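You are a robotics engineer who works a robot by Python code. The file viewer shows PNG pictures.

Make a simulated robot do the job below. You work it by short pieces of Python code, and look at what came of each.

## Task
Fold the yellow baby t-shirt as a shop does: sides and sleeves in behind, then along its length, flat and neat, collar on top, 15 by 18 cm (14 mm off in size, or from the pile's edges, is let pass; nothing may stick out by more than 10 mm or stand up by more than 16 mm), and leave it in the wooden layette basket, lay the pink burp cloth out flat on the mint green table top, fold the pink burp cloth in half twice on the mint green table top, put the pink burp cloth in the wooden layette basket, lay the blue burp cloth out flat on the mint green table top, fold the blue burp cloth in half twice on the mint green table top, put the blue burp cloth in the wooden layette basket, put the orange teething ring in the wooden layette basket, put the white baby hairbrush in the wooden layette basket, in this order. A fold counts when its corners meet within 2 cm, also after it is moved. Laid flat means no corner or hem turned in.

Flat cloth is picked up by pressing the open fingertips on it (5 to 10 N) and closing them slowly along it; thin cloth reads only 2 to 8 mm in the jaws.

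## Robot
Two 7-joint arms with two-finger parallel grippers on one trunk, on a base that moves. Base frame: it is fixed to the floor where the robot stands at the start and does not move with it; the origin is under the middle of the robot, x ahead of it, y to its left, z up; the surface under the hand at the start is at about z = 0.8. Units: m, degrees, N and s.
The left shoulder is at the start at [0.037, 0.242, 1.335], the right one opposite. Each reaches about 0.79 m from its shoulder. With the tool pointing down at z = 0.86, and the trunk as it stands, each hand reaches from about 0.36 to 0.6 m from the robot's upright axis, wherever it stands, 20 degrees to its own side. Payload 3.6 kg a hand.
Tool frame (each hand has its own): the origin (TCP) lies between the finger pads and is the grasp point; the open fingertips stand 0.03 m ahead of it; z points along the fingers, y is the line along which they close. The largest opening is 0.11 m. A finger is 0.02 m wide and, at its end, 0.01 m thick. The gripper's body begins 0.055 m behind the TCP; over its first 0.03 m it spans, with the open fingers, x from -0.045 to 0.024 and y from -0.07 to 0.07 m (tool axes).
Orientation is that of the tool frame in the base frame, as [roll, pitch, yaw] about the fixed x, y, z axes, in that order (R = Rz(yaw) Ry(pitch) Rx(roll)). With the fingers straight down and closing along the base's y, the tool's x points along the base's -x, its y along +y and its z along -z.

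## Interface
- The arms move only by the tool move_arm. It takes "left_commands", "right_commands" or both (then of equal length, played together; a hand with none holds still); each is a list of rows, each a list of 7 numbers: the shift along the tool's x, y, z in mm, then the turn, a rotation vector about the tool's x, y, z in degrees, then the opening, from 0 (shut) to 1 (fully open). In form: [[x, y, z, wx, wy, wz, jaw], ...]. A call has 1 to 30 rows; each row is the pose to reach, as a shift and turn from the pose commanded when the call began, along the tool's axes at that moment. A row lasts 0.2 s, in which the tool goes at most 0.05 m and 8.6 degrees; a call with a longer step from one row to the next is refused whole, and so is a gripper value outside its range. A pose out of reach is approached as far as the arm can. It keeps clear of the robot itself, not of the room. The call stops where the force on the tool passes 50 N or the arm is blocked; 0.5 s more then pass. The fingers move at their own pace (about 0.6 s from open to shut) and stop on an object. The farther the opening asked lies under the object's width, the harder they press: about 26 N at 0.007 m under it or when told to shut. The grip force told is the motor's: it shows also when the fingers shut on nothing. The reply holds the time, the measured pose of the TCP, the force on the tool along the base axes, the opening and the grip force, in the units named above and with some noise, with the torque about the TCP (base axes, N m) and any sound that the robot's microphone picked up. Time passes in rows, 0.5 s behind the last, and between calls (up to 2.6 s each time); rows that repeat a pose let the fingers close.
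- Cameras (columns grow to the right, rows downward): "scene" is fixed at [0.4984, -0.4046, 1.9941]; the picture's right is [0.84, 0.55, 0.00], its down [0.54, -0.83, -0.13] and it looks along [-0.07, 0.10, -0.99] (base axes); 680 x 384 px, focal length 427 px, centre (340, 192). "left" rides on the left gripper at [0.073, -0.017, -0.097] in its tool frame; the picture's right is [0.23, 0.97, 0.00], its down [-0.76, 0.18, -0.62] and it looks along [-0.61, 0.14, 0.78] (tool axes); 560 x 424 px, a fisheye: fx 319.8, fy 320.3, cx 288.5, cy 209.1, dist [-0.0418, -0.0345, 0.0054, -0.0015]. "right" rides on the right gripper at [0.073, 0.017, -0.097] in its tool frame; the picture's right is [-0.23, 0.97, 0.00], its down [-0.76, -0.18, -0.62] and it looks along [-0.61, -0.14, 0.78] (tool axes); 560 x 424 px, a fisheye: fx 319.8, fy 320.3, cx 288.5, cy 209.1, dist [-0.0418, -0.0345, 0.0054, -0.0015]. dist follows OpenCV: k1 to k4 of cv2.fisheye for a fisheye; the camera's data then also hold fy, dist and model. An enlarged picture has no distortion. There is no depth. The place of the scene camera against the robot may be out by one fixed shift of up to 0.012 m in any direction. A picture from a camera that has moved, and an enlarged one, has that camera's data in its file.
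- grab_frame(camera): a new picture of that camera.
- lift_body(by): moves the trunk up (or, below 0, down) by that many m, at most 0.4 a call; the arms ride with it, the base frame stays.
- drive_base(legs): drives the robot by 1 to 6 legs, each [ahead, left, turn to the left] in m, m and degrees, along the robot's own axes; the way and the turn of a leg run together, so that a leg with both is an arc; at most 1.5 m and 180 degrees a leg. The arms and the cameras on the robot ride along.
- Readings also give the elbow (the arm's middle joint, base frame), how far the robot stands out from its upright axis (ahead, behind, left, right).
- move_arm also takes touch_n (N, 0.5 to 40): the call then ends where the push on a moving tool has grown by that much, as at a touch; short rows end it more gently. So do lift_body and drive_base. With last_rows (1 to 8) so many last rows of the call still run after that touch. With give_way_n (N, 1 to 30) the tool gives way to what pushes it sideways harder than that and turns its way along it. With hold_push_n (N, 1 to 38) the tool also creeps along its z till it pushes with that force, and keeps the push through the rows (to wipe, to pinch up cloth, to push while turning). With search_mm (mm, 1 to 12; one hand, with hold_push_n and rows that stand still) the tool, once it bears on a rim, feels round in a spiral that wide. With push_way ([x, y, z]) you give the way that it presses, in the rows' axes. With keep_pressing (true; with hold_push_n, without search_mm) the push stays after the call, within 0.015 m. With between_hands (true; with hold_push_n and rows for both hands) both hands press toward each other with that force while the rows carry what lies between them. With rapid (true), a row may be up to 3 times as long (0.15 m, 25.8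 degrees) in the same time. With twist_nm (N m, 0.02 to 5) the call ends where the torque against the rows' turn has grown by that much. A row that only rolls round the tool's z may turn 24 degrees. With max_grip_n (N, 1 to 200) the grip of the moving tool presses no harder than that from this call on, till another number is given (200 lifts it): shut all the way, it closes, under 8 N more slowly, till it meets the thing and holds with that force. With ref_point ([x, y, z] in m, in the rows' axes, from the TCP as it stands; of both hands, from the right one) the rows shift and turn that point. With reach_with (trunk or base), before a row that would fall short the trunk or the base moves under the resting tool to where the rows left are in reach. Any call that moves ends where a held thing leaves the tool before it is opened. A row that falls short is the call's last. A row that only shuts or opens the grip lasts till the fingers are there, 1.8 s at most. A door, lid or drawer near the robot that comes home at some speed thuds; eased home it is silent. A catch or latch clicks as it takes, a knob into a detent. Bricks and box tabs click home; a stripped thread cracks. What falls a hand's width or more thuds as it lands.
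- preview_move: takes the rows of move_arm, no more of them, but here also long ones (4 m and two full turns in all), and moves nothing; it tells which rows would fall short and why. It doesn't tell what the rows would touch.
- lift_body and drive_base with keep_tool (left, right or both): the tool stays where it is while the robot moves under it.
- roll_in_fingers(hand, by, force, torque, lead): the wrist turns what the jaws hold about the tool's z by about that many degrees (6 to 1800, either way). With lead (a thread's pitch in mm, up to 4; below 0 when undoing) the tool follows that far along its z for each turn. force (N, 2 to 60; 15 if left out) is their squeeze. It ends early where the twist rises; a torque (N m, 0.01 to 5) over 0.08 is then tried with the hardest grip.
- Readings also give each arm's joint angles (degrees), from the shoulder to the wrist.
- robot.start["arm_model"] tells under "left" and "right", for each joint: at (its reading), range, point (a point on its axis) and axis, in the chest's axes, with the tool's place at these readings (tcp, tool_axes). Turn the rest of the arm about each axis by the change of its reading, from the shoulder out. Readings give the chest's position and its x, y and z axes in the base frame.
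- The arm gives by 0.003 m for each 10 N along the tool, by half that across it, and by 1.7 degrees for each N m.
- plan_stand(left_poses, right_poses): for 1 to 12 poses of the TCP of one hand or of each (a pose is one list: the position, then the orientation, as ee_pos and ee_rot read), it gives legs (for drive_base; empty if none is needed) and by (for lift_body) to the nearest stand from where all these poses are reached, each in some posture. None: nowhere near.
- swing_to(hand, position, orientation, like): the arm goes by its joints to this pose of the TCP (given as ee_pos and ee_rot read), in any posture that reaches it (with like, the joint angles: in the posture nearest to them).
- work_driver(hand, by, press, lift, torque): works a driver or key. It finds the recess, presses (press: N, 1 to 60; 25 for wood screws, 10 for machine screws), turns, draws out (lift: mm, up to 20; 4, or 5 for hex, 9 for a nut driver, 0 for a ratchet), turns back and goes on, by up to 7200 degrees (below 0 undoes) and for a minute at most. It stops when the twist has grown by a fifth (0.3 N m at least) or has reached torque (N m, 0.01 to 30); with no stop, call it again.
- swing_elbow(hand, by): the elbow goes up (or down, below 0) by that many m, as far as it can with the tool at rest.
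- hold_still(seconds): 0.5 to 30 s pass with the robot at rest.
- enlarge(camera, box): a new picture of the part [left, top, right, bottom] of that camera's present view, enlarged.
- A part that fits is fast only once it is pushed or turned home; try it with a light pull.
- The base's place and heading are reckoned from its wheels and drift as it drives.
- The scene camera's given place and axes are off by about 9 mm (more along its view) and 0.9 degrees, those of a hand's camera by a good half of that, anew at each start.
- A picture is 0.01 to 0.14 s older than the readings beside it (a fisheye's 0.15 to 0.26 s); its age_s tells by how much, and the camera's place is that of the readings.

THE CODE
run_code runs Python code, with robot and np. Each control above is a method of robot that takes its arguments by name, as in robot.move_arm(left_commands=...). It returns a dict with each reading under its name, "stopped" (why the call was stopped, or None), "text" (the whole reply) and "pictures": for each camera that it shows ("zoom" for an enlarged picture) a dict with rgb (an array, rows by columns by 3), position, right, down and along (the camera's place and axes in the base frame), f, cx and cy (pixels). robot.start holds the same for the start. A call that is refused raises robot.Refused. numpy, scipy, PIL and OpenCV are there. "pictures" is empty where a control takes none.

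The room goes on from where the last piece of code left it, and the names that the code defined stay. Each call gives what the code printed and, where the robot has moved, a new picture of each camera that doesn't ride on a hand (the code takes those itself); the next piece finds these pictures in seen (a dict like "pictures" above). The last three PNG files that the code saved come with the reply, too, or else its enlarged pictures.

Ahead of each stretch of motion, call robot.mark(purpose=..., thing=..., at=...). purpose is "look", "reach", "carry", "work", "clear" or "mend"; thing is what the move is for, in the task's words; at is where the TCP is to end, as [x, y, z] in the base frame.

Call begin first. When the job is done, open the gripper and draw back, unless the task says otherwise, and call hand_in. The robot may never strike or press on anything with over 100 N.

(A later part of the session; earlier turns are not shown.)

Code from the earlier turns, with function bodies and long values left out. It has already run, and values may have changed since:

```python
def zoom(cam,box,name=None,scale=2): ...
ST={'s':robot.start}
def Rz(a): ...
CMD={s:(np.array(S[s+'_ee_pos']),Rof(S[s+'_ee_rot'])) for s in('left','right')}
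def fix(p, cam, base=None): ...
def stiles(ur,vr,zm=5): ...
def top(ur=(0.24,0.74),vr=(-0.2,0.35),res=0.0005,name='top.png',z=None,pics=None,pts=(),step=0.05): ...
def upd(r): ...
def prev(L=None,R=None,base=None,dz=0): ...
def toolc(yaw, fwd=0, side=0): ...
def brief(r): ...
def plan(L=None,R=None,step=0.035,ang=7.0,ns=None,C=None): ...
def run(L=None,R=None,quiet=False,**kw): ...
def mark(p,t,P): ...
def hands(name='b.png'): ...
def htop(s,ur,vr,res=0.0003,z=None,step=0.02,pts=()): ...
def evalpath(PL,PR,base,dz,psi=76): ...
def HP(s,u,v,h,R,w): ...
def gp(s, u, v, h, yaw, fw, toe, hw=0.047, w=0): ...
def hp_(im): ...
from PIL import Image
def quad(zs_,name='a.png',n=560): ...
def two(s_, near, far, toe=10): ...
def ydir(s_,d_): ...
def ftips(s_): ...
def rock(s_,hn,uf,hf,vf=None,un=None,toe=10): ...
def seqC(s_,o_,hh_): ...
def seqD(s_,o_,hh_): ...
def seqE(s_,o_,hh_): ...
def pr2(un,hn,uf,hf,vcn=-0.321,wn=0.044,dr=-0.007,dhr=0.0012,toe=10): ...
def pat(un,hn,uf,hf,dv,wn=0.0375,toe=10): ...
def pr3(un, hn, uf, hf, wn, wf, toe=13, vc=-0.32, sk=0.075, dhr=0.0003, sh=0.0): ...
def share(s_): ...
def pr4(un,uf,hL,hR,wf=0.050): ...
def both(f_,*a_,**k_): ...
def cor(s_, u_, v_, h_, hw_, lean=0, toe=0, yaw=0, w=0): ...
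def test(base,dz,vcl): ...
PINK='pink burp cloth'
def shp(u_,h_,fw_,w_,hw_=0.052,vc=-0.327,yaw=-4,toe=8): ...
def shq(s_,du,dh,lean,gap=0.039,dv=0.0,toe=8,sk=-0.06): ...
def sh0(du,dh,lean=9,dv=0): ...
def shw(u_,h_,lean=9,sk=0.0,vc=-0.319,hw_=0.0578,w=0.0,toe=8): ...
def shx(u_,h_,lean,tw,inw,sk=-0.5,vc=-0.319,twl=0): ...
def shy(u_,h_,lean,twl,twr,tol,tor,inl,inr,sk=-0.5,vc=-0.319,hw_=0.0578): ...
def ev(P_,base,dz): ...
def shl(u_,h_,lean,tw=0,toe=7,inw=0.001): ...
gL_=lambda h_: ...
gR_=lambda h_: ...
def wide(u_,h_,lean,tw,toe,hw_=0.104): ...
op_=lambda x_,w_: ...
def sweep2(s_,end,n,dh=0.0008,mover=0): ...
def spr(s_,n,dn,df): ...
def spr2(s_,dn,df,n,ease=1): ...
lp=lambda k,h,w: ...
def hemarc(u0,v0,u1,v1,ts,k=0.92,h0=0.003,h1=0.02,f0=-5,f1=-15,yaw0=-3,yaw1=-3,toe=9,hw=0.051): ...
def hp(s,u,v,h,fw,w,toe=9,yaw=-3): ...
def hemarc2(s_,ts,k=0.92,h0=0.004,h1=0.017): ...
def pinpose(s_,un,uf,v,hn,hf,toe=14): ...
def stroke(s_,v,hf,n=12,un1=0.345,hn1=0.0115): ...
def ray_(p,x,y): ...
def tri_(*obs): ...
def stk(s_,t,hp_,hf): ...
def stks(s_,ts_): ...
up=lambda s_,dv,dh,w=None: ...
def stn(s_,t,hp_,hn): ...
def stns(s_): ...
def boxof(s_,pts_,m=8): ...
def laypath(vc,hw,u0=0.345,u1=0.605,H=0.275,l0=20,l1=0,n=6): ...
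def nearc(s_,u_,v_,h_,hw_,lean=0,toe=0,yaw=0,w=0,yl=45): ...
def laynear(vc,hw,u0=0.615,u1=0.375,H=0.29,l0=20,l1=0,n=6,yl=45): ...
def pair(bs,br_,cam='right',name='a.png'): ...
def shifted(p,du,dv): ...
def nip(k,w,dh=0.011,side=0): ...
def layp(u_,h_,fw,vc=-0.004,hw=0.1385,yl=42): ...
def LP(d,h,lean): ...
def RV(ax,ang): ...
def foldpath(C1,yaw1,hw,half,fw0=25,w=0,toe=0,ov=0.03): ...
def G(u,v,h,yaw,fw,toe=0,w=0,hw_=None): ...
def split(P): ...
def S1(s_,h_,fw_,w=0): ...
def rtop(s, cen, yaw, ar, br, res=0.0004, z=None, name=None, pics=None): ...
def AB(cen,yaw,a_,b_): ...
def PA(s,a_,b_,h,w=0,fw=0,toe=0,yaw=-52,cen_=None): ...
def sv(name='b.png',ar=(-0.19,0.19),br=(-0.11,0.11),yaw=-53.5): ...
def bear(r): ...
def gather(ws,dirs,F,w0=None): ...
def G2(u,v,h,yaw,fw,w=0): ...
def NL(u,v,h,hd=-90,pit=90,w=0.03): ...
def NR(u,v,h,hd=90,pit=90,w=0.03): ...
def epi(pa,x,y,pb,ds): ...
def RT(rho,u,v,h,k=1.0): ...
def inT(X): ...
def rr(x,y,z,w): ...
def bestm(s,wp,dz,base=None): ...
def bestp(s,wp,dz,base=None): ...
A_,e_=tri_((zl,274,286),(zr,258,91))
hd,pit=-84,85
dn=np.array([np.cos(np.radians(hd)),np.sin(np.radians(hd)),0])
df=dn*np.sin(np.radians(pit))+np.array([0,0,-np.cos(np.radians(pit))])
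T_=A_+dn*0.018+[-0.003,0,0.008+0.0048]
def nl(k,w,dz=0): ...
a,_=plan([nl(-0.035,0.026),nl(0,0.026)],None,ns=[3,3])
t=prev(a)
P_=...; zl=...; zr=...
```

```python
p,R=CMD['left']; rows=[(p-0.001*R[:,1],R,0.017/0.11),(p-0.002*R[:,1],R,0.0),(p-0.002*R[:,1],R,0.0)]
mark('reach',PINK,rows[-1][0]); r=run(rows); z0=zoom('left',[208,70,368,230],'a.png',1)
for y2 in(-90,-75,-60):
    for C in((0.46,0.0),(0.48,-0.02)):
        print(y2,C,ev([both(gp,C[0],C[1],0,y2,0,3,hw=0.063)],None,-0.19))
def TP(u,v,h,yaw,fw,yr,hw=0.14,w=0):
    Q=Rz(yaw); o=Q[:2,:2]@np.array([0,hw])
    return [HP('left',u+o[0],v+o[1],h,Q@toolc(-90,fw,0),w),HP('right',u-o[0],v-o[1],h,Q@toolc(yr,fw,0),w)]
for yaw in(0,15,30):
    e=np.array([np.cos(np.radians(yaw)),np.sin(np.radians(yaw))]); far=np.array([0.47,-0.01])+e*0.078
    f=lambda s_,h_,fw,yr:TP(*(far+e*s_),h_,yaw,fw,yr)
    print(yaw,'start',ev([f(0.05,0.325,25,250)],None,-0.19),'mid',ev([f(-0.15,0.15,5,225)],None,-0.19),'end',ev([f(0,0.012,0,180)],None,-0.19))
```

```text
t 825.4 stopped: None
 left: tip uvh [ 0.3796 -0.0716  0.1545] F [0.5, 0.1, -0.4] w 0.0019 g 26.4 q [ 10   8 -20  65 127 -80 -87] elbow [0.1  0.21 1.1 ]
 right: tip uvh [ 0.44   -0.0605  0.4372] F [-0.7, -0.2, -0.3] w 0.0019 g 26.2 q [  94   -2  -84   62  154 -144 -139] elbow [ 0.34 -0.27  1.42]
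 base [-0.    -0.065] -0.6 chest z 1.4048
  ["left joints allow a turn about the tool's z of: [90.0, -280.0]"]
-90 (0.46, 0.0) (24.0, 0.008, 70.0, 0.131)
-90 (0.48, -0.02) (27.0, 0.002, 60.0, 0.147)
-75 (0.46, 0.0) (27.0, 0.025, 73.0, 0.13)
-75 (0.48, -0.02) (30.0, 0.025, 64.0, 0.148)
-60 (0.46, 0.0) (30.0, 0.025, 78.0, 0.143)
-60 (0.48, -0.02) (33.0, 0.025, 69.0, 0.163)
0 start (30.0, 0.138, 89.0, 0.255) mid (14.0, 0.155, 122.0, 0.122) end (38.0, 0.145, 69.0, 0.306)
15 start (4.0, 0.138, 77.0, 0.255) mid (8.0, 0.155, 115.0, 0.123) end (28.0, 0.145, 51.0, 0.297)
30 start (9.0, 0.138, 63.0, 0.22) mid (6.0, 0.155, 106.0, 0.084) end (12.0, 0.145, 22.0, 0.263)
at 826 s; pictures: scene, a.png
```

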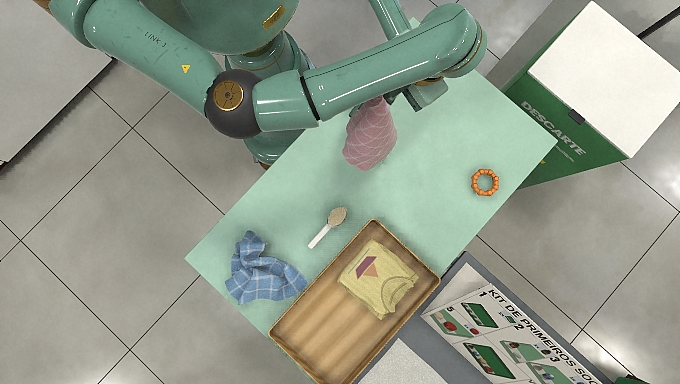

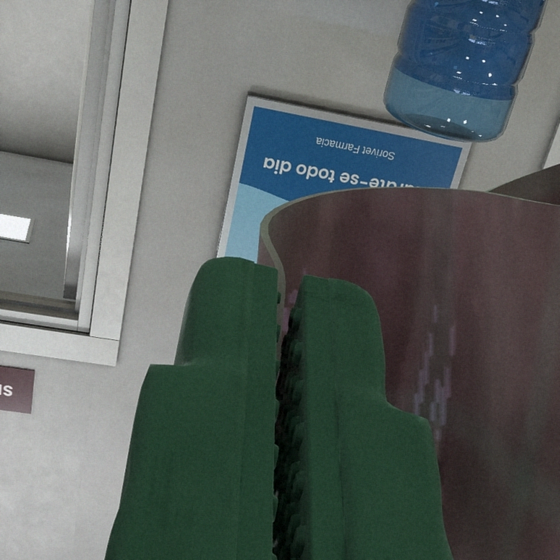

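```python
def TP(u,v,h,yaw,fw,yr,hw=0.139,w=0,sd=0):
    Q=Rz(yaw); o=Q[:2,:2]@np.array([0,hw])
    return [HP('left',u+o[0],v+o[1],h,Q@toolc(-90,fw,0),w),HP('right',u-o[0],v-o[1],h,Q@toolc(yr,fw,sd),w)]
E_=TP(0.545,0.0,0.365,10,18,235,sd=15)
L_=[NL(0.395,-0.005,0.195,-84,62,0),HP('left',0.44,0.08,0.275,toolc(-84,8,-30),0),E_[0]]
R_=[HP('right',0.45,-0.07,0.435,toolc(257,-6,-6),0),HP('right',0.50,-0.11,0.41,toolc(252,6,5),0),E_[1]]
a,b=plan(L_,R_,ang=6.5,step=0.025); t=prev(a,b); print(len(a),t,evalpath(a,b,None,0),ev([E_],None,-0.19))
print([round(float(np.linalg.norm(x[0]+0.03*x[1][:,2]-y[0]-0.03*y[1][:,2])),3) for x,y in zip(a,b)])
if t.startswith('every'):
    mark('carry',PINK,a[-1][0]); run(a,b,quiet=True)
    r=upd(robot.lift_body(by=-0.19,keep_tool='both')); brief(r); P_=hands(); zoom('scene',[340,40,540,240],'a.png')
```

```text
16 every row is in reach (3, np.float64(0.172), 65, np.float64(0.169)) (29.0, 0.181, 87.0, 0.239)
[0.279, 0.27, 0.262, 0.256, 0.246, 0.239, 0.235, 0.234, 0.236, 0.241, 0.241, 0.243, 0.248, 0.255, 0.266, 0.278]
t 833.0 stopped: None
 left: tip uvh [0.5227 0.1364 0.3598] F [0.0, -0.6, -0.3] w 0.0019 g 25.8 q [ 102   39  -66  102  138 -143   36] elbow [0.33 0.35 1.24]
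 right: tip uvh [ 0.5695 -0.1367  0.3612] F [-1.3, 0.6, 1.4] w 0.0019 g 25.7 q [  94   20  -54   83  123 -126 -145] elbow [ 0.36 -0.39  1.21]
 base [-0.    -0.065] -0.6 chest z 1.2138
at 834 s; pictures: scene, b.png, a.png
```

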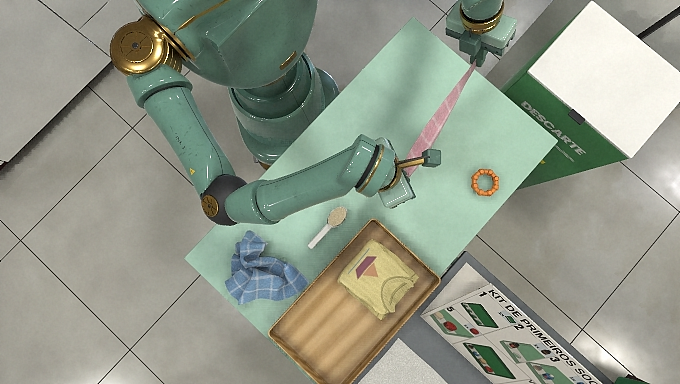

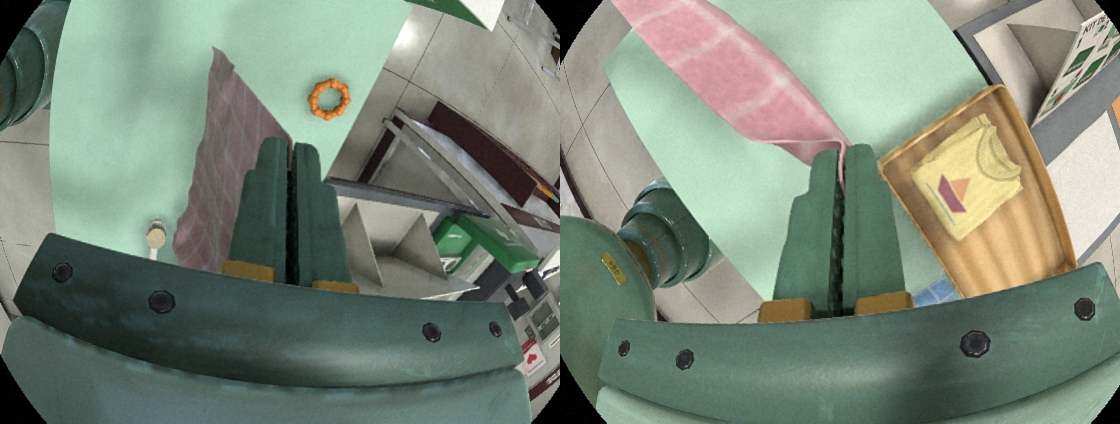

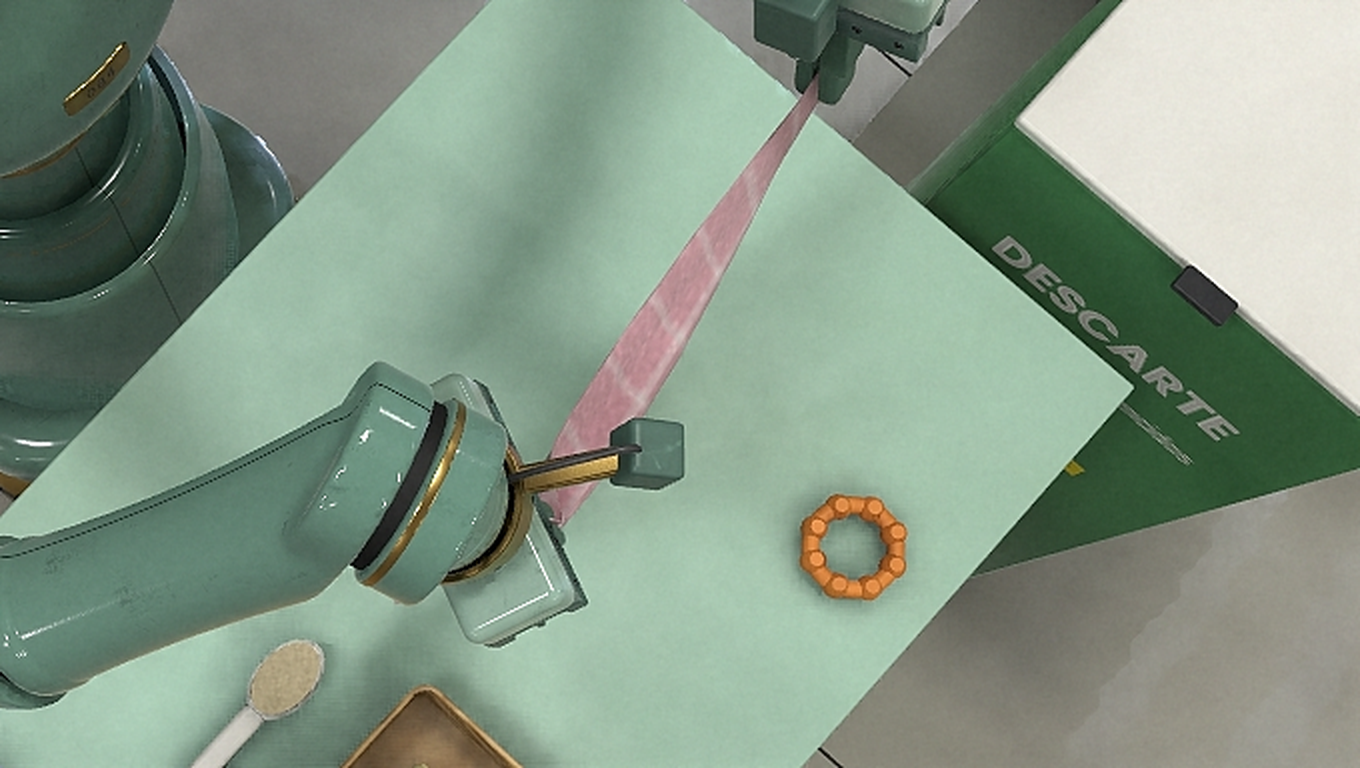

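```python
e1=np.array([np.cos(np.radians(10)),np.sin(np.radians(10))]); far=np.array([0.547,0.0])
def TS(s_,h_,fw,yr,sd=0,hw=0.139): return TP(*(far+e1*s_),h_,10,fw,yr,hw=hw,sd=sd)
P=[TS(0.07,0.335,26,238,12),TS(0.072,0.318,27,238,12),TS(0.045,0.303,27,238,12),TS(0.01,0.29,25,238,12),TS(-0.03,0.265,22,236,12),TS(-0.09,0.208,16,230,10),TS(-0.145,0.153,10,220,8)]
a,b=plan(*split(P),ns=[5,2,3,3,3,4,4]); t=prev(a,b); print(t,evalpath(a,b,None,0))
if t.startswith('every'):
    mark('work',PINK,a[-1][0]); run(a,b); P_=hands(); top((0.33,0.66),(-0.21,0.21),0.0005,'top.png',step=0.02,pics=stiles((0.33,0.66),(-0.21,0.21),5))
```

```text
every row is in reach (5, np.float64(0.172), 73, np.float64(0.132))
t 838.8 stopped: None
 left: tip uvh [0.3791 0.1127 0.1481] F [-0.1, -0.2, -0.2] w 0.0019 g 26.2 q [  73   47  -73  134  111 -126   46] elbow [0.28 0.39 1.12]
 right: tip uvh [ 0.4269 -0.1613  0.1492] F [-1.2, 0.3, 1.2] w 0.0019 g 26.4 q [  68   35  -66  120  106 -117 -116] elbow [ 0.31 -0.46  1.09]
 base [-0.    -0.065] -0.6 chest z 1.2152
  ["left joints allow a turn about the tool's z of: [230.0, -130.0]", "right joints allow a turn about the tool's z of: [290.0, -60.0]"]
at 839 s; pictures: scene, b.png, top.png
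```

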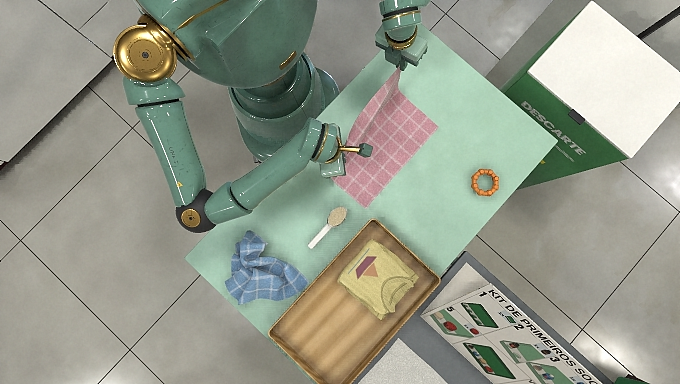

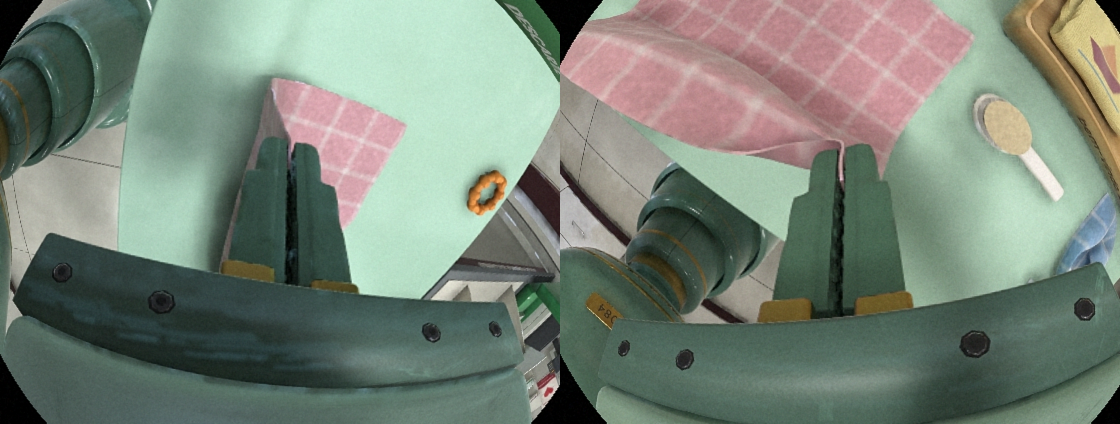

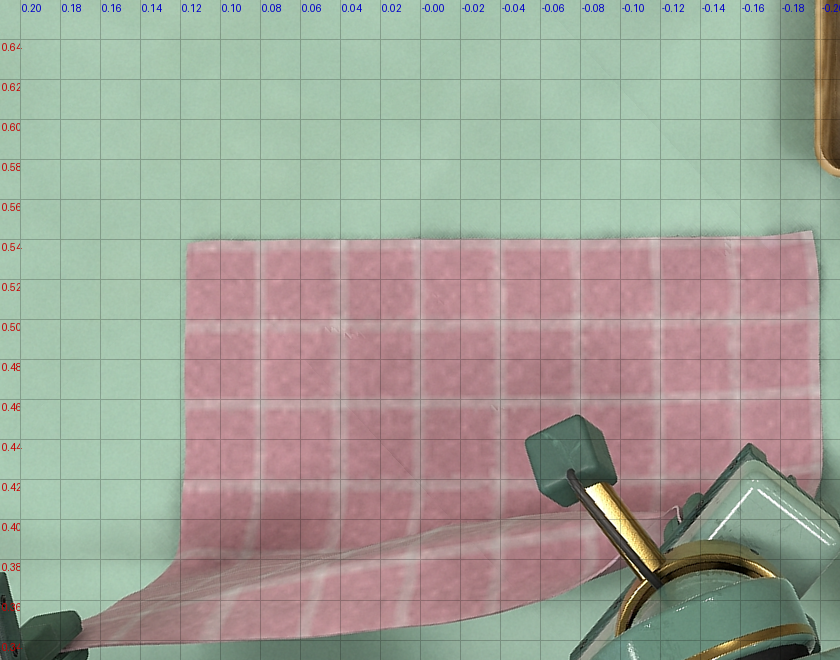

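```python
L_=[HP('left',0.415,0.108,0.138,toolc(-85,5,0),0),HP('left',0.468,0.107,0.11,toolc(-88,0,0),0),HP('left',0.502,0.106,0.066,toolc(-89,-5,0),0),HP('left',0.515,0.106,0.028,toolc(-89,-8,0),0)]
R_=[HP('right',0.447,-0.172,0.142,toolc(210,6,8),0),HP('right',0.49,-0.177,0.112,toolc(195,2,8),0),HP('right',0.52,-0.179,0.067,toolc(183,0,8),0),HP('right',0.532,-0.18,0.028,toolc(181,0,8),0)]
a,b=plan(L_,R_,ns=[3,3,3,3]); t=prev(a,b); print(t,evalpath(a,b,None,0))
if t.startswith('every'):
    mark('work',PINK,a[-1][0]); run(a,b); P_=hands()
    A_=htop('left',(0.46,0.58),(0.06,0.16),0.0002,step=0.01); B_=htop('right',(0.46,0.58),(-0.24,-0.14),0.0002,step=0.01)
    Image.fromarray(np.hstack([A_,B_])).save('a.png'); top((0.35,0.62),(-0.24,0.18),0.0005,'top.png',step=0.02,pics=stiles((0.35,0.62),(-0.24,0.18),5))
```

```text
every row is in reach (14, np.float64(0.166), 75, np.float64(0.149))
t 842.3 stopped: None
 left: tip uvh [0.5152 0.1058 0.0229] F [-0.1, -1.7, -0.2] w 0.0019 g 25.9 q [  62   25  -63   75  103 -119   -6] elbow [0.32 0.28 1.06]
 right: tip uvh [ 0.5326 -0.1799  0.0246] F [-1.2, 1.8, 1.1] w 0.0019 g 26.4 q [  64   23  -67   77   96 -102 -103] elbow [ 0.32 -0.41  1.06]
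 base [-0.    -0.065] -0.6 chest z 1.2151
  ["left joints allow a turn about the tool's z of: [170.0, -180.0]", "right joints allow a turn about the tool's z of: [270.0, -70.0]"]
at 842 s; pictures: scene, b.png, a.png, top.png
```

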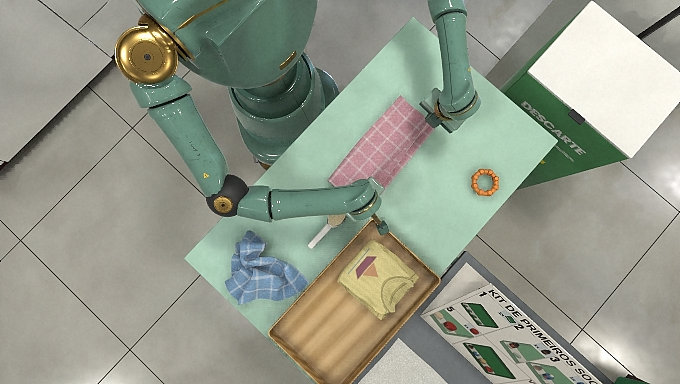

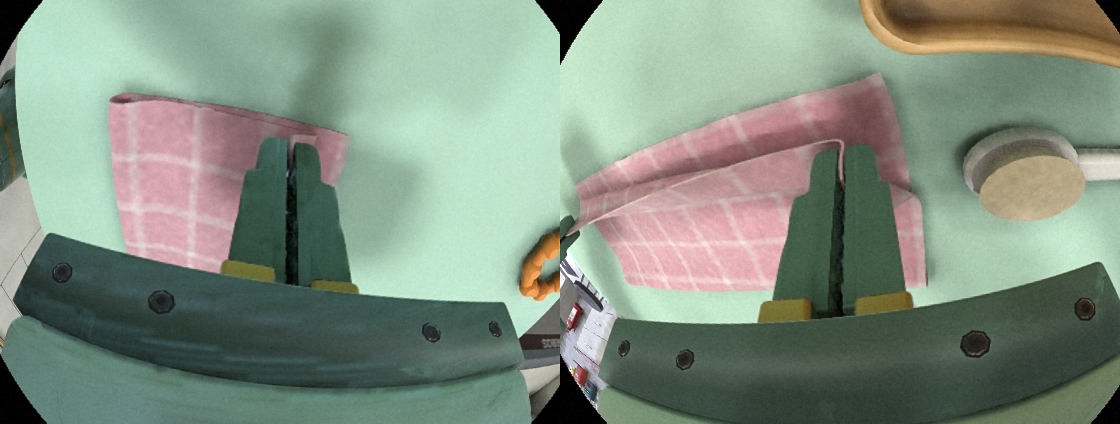

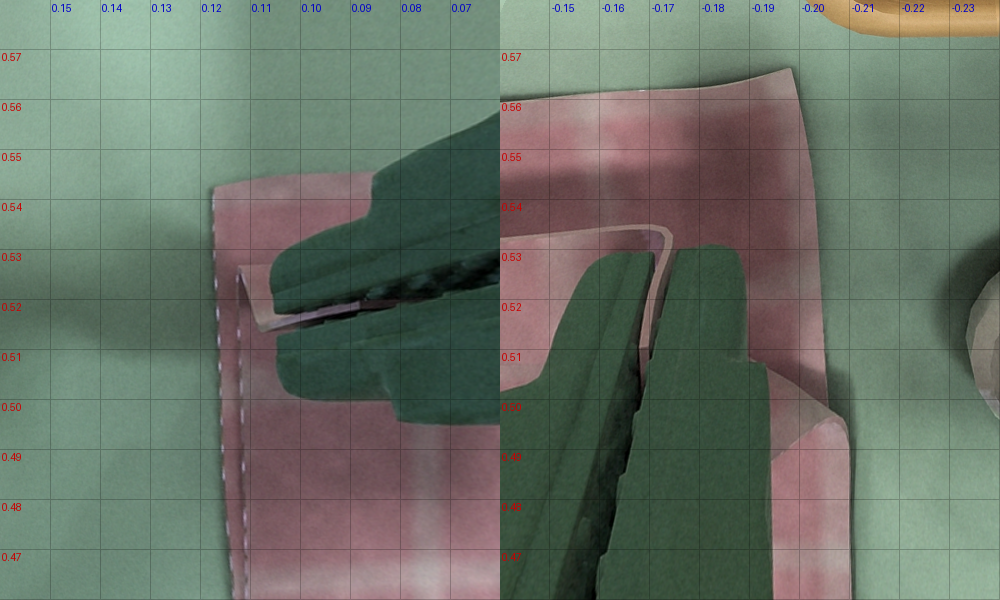

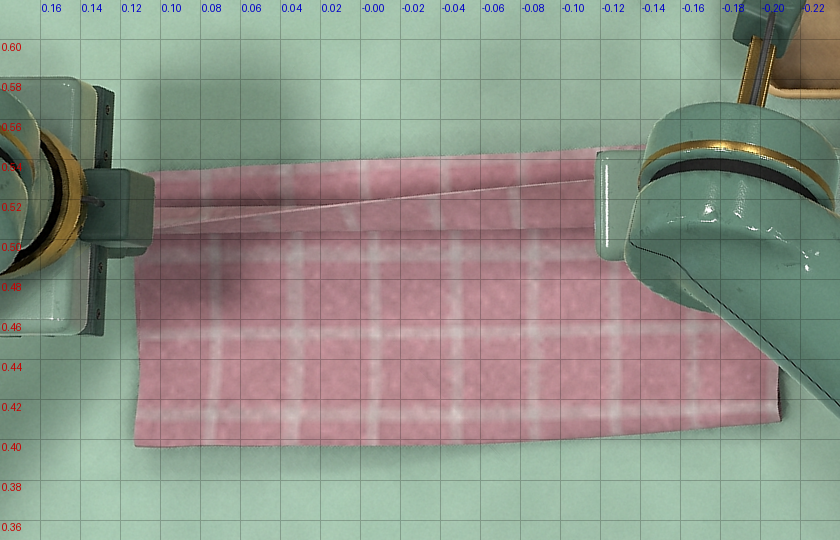

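```python
def TT(u,h,fw,yr,k,vl=0.108,vr=-0.176):
    # k: 0 hanging, 1 lying; the right hand holds the hem 11 mm nearer its end
    return [HP('left',u,vl,h,toolc(-87,fw,0),0),HP('right',u+0.022+0.011*k,vr,h+0.011*(1-k),toolc(yr,fw,8),0)]
P=[TT(0.495,0.075,-4,185,0.7),TT(0.455,0.125,0,195,0.3),TT(0.405,0.148,4,205,0,vr=-0.174),TT(0.385,0.122,2,205,0,vr=-0.174),TT(0.418,0.10,-3,200,0.2,vr=-0.175),TT(0.458,0.072,-8,192,0.5),TT(0.49,0.042,-10,186,0.8)]
a,b=plan(*split(P),ns=[2,3,3,2,2,3,3]); t=prev(a,b); print(t,evalpath(a,b,None,0))
if t.startswith('every'):
    mark('mend',PINK,a[-1][0]); run(a,b); P_=hands()
    A_=htop('left',(0.36,0.58),(0.06,0.16),0.0003,step=0.02); B_=htop('right',(0.36,0.58),(-0.24,-0.14),0.0003,step=0.02)
    Image.fromarray(np.hstack([A_,B_])).save('a.png'); top((0.35,0.62),(-0.24,0.18),0.0005,'top.png',step=0.02,pics=stiles((0.35,0.62),(-0.24,0.18),5))
```

```text
every row is in reach (18, np.float64(0.167), 69, np.float64(0.16))
t 846.4 stopped: None
 left: tip uvh [0.4906 0.1078 0.0373] F [-0.2, -1.0, 0.1] w 0.0019 g 26.3 q [  63   29  -65   82  110 -122    3] elbow [0.31 0.3  1.06]
 right: tip uvh [ 0.5209 -0.1765  0.0405] F [-0.9, 0.7, 0.4] w 0.0019 g 26.0 q [  68   19  -68   69  109 -112 -105] elbow [ 0.33 -0.39  1.07]
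 base [-0.    -0.065] -0.6 chest z 1.2143
  ["left joints allow a turn about the tool's z of: [190.0, -180.0]", "right joints allow a turn about the tool's z of: [310.0, -70.0]"]
at 847 s; pictures: scene, b.png, a.png, top.png
```

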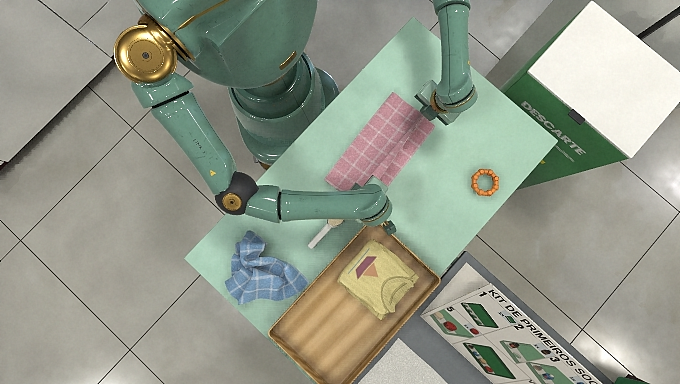

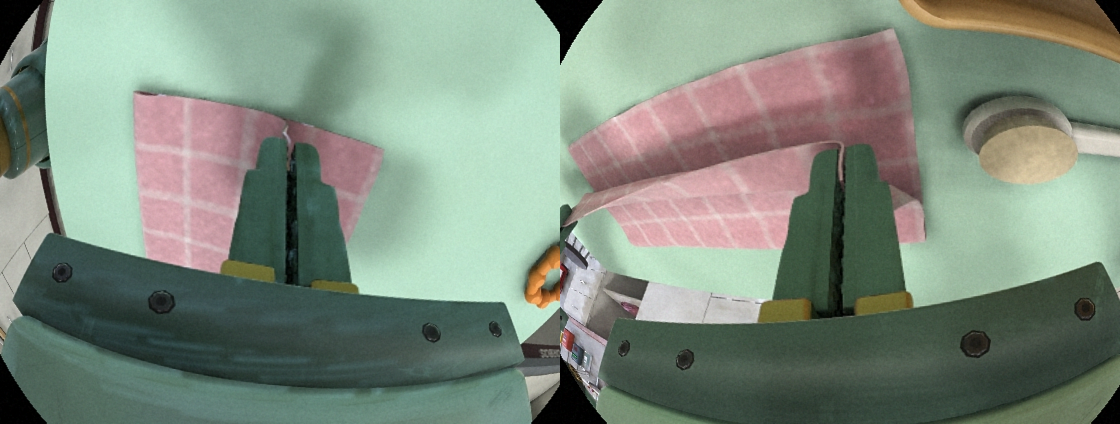

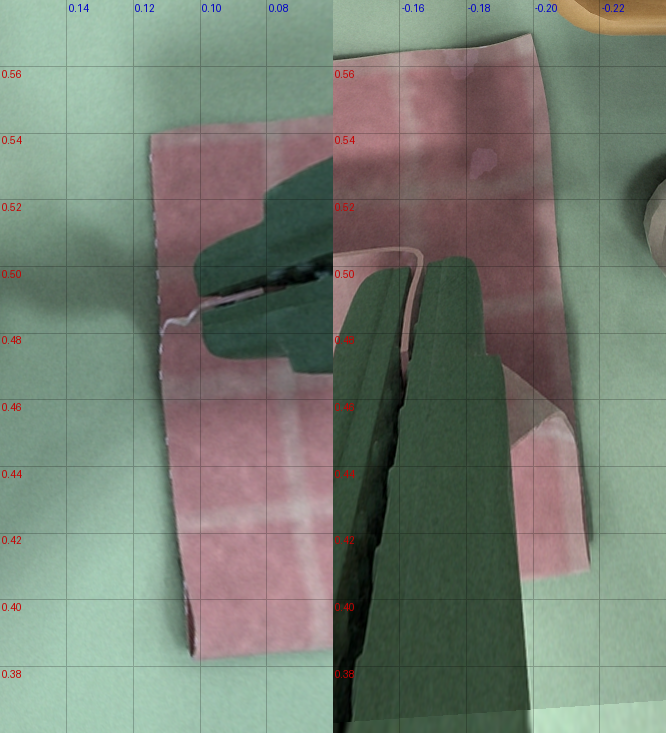

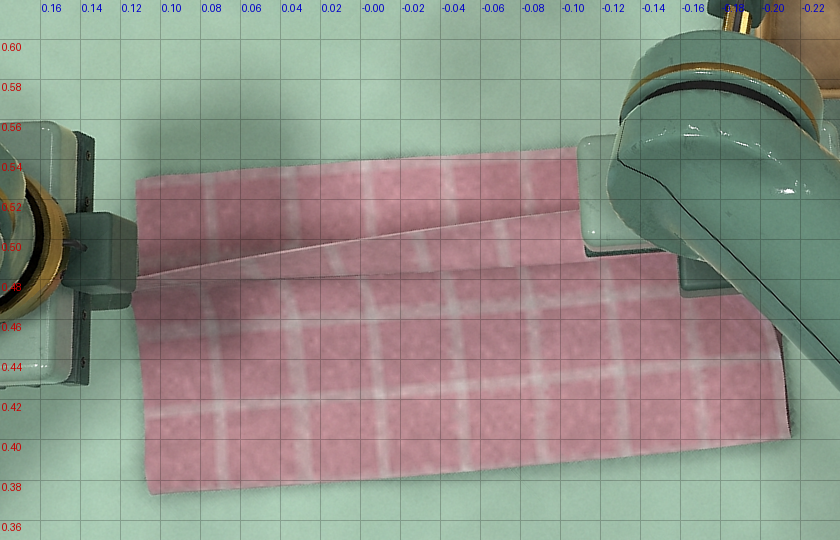

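```python
import inspect, linecache
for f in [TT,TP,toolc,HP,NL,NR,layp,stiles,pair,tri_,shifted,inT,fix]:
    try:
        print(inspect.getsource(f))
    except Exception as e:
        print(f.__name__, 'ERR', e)
brief(ST['s'])
pics=top((0.30,0.66),(-0.30,0.22),0.0005,'top.png',step=0.02,pics=stiles((0.30,0.66),(-0.30,0.22),5))
hands('b.png')
ks=sorted([k for k in linecache.cache if k.startswith('code')],key=lambda k:int(k[4:]) if k[4:].isdigit() else -1)
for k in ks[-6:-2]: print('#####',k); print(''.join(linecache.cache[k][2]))
```

```text
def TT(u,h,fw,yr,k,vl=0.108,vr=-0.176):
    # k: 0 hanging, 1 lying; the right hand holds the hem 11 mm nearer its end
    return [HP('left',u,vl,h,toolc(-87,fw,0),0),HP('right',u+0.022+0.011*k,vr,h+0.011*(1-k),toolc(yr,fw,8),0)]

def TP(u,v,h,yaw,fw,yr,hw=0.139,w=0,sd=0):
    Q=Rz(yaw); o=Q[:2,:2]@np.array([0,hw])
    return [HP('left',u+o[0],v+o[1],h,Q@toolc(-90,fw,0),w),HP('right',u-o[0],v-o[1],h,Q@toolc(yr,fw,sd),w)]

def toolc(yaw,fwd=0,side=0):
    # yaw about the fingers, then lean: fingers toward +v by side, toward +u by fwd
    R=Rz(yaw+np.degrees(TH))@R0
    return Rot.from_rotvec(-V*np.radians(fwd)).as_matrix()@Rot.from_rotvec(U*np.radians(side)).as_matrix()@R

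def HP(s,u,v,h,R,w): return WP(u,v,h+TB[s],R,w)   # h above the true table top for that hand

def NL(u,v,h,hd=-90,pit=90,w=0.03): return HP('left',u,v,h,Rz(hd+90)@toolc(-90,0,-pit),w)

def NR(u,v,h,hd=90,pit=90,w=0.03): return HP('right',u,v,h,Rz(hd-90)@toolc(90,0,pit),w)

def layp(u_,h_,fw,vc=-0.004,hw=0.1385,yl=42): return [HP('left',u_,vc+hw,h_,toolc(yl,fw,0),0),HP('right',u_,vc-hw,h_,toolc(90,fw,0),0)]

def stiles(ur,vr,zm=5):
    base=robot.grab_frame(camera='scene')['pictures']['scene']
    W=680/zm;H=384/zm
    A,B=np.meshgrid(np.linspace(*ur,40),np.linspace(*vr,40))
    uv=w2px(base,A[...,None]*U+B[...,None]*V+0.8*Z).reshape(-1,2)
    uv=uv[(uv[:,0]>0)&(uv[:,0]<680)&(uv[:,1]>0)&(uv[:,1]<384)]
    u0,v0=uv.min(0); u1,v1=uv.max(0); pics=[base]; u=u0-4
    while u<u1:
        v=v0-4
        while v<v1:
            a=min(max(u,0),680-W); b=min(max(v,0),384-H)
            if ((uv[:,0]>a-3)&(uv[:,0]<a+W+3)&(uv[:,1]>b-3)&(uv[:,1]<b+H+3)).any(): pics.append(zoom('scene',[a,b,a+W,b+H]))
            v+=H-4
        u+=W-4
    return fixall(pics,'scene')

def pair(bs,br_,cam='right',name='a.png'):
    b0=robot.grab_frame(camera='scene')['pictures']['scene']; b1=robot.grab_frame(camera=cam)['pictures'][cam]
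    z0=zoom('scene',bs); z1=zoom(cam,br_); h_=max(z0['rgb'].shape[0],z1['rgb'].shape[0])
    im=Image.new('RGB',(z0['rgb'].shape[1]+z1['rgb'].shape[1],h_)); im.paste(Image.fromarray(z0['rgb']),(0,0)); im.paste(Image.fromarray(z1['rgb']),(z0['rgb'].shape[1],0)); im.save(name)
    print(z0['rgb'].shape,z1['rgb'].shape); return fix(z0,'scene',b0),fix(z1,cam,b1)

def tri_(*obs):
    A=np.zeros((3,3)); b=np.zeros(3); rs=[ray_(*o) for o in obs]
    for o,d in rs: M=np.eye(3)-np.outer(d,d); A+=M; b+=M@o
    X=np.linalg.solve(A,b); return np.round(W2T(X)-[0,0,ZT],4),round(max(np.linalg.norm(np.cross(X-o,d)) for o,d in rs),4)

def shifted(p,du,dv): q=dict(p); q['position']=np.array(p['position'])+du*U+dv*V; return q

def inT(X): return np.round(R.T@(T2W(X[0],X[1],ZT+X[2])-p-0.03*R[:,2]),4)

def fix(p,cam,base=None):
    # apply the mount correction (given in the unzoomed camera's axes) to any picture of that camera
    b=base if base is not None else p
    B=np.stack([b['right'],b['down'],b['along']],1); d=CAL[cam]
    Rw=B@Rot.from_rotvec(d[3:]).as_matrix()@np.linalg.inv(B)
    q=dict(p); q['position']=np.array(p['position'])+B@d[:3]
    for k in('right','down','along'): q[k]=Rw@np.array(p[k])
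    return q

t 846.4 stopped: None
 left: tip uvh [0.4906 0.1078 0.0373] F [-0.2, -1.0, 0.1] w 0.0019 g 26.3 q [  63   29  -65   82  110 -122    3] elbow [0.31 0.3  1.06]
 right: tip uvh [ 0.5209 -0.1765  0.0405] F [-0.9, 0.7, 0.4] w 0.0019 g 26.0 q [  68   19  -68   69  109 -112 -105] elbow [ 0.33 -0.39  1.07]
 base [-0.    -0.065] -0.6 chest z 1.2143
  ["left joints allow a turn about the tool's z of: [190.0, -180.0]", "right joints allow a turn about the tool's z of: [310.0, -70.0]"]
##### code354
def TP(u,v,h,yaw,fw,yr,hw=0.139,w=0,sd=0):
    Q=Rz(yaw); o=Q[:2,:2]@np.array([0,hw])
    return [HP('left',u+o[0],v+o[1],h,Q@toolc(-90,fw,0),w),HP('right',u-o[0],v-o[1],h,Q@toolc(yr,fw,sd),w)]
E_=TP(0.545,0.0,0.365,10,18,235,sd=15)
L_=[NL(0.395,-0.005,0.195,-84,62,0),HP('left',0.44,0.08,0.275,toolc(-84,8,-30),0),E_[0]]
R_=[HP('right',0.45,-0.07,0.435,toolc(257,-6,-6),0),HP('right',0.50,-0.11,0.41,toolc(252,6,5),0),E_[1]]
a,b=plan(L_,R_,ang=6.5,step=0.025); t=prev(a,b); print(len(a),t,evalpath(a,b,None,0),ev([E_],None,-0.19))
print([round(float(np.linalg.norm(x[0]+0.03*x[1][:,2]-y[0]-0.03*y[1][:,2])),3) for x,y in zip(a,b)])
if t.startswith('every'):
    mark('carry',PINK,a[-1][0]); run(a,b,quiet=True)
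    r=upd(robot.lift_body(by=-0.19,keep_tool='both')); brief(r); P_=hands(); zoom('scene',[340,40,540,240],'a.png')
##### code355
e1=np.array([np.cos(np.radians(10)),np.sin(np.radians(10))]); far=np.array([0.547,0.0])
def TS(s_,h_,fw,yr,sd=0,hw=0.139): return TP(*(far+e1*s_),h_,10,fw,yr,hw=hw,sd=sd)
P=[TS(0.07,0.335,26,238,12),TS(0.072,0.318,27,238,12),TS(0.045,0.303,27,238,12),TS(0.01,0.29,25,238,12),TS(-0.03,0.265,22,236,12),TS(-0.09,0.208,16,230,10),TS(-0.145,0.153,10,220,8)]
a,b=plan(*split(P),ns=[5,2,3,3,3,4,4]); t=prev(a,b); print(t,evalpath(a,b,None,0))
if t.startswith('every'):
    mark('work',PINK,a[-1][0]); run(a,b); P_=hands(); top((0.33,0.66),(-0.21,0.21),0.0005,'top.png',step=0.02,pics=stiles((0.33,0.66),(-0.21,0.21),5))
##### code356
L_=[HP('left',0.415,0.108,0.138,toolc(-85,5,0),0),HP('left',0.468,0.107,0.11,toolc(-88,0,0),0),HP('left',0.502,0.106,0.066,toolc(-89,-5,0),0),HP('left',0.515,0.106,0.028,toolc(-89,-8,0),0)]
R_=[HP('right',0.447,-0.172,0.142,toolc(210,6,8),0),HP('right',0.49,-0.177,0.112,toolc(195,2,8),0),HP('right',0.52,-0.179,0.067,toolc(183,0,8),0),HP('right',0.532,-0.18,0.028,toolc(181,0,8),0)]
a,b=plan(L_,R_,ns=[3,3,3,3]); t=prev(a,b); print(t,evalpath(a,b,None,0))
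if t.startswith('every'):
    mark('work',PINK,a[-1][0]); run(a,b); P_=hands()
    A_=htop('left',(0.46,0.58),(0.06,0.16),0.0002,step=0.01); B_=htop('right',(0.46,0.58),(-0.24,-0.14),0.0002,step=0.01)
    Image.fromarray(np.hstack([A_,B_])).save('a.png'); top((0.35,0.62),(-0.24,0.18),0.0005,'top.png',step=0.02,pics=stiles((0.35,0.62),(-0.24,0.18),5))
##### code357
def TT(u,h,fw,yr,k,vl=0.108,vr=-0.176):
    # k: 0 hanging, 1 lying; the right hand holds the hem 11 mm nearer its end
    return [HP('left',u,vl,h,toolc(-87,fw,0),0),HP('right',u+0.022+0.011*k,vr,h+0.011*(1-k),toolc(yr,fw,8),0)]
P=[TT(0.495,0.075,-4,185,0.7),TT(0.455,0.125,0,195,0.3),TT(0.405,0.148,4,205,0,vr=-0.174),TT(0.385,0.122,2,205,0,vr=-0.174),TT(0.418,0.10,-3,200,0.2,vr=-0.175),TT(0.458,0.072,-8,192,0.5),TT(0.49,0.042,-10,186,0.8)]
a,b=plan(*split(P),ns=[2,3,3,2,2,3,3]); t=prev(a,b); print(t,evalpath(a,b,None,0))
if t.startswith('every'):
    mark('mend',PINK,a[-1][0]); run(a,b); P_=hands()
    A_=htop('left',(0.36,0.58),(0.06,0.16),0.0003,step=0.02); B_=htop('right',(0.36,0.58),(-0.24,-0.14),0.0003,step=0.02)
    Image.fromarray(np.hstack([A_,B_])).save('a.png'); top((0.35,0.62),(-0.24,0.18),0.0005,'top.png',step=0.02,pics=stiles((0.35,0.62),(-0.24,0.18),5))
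at 847 s; pictures: top.png, b.png
```

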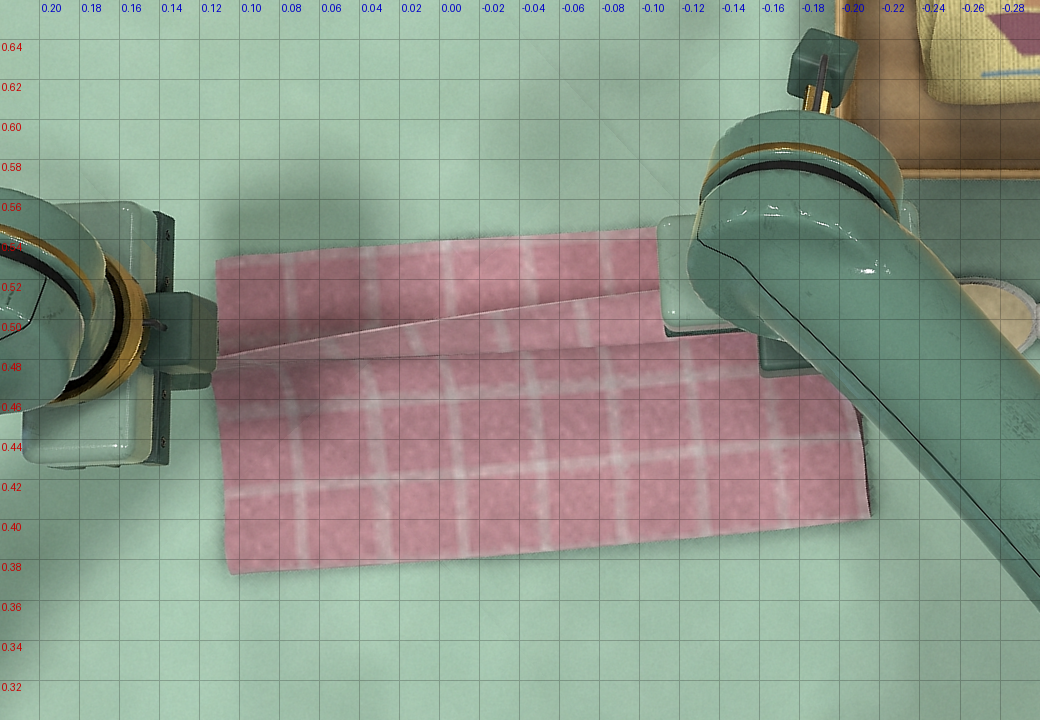

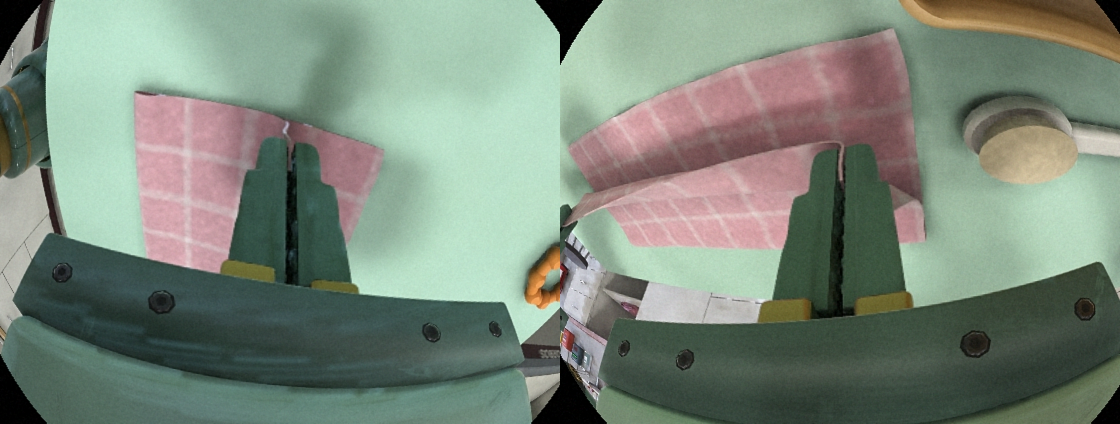

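```python
L_=[HP('left',0.506,0.109,0.025,toolc(-87,-6,0),0),HP('left',0.517,0.109,0.010,toolc(-87,0,0),0)]
R_=[HP('right',0.538,-0.178,0.027,toolc(185,-5,6),0),HP('right',0.551,-0.178,0.012,toolc(185,0,2),0)]
a,b=plan(L_,R_,ns=[3,3]); t=prev(a,b); print(t,evalpath(a,b,None,0))
if t.startswith('every'):
    mark('work',PINK,a[-1][0]); run(a,b); P_=hands()
    A_=htop('left',(0.36,0.58),(0.06,0.16),0.0003,step=0.02); B_=htop('right',(0.36,0.58),(-0.24,-0.14),0.0003,step=0.02)
    Image.fromarray(np.hstack([A_,B_])).save('a.png'); top((0.35,0.62),(-0.24,0.18),0.0005,'top.png',step=0.02,pics=stiles((0.35,0.62),(-0.24,0.18),5))
```

```text
every row is in reach (41, np.float64(0.158), 66, np.float64(0.29))
t 848.2 stopped: None
 left: tip uvh [0.5167 0.1081 0.0052] F [0.0, -3.2, 0.0] w 0.0019 g 26.2 q [  58   28  -63   82   92 -111   -5] elbow [0.3  0.3  1.04]
 right: tip uvh [ 0.5505 -0.1766  0.0085] F [-0.9, 3.1, 0.9] w 0.0019 g 26.4 q [  66   17  -70   67   92 -103 -108] elbow [ 0.33 -0.37  1.06]
 base [-0.    -0.065] -0.6 chest z 1.2143
  ["left joints allow a turn about the tool's z of: [160.0, -170.0]", "right joints allow a turn about the tool's z of: [280.0, -60.0]"]
at 848 s; pictures: scene, b.png, a.png, top.png
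```

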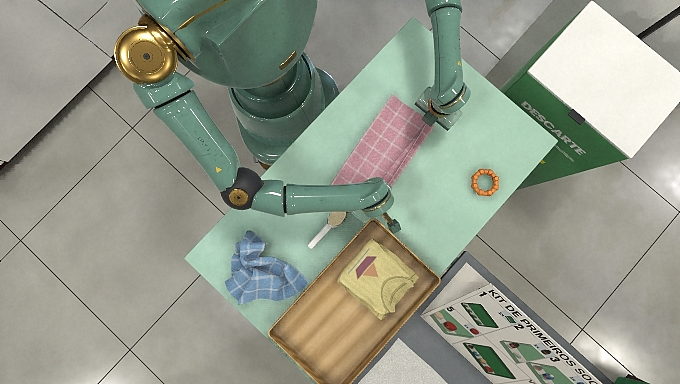

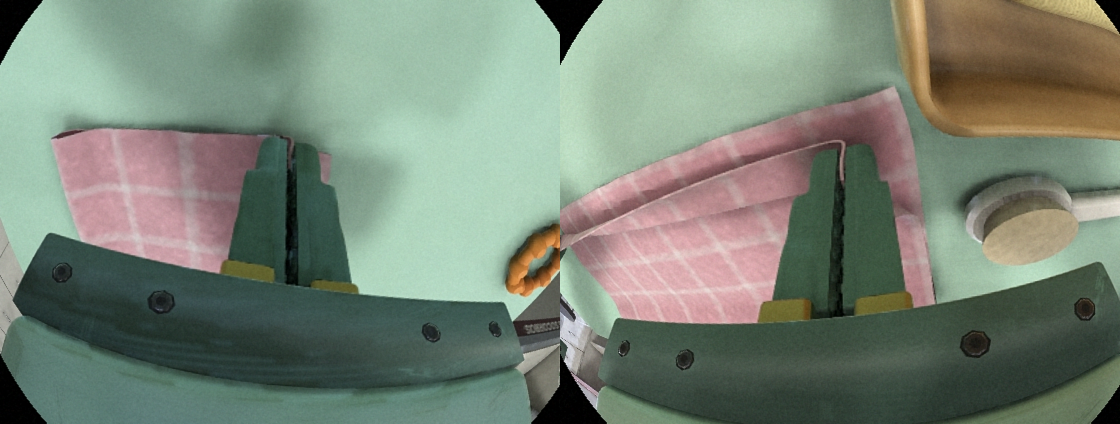

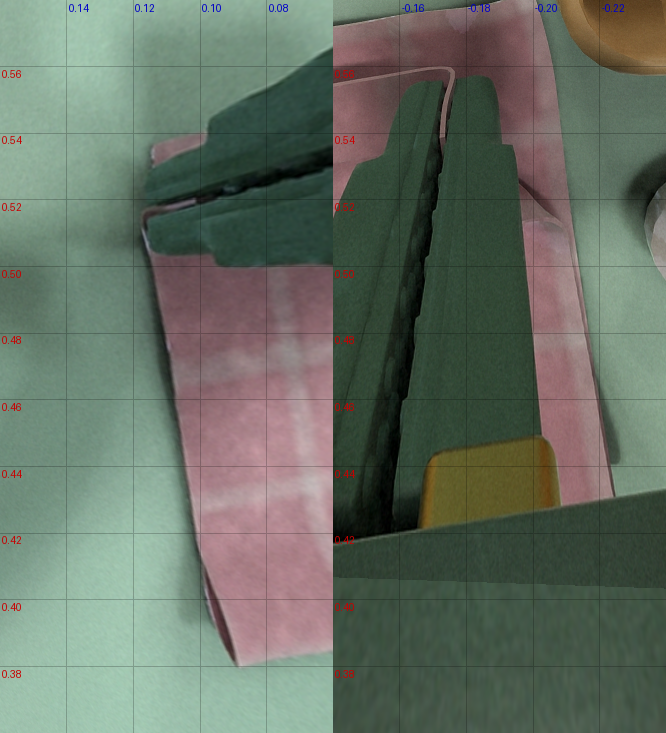

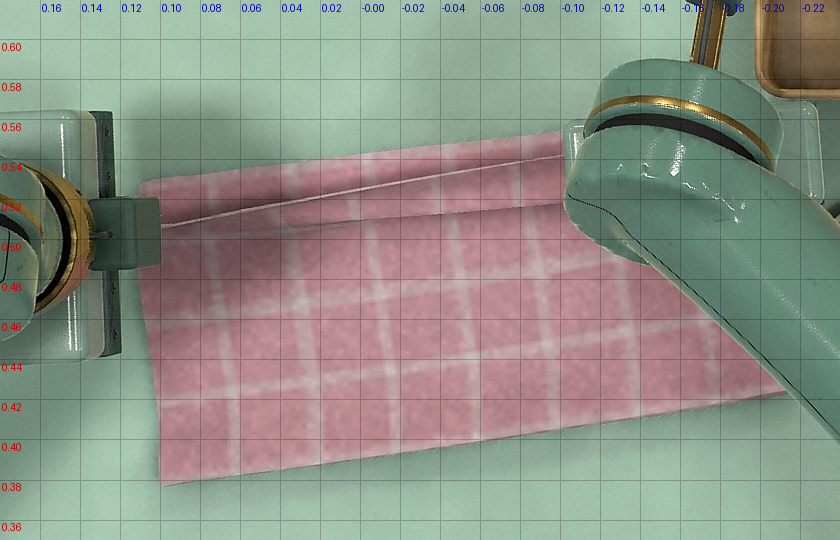

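```python
zR=zoom('right',[180,60,420,310],'a.png',1.6); zL=zoom('left',[30,90,350,280],'b.png',1.6)
zS=zoom('scene',[325,85,445,205],'top.png',2.2)
```

```text
at 848 s; pictures: a.png, b.png, top.png
```

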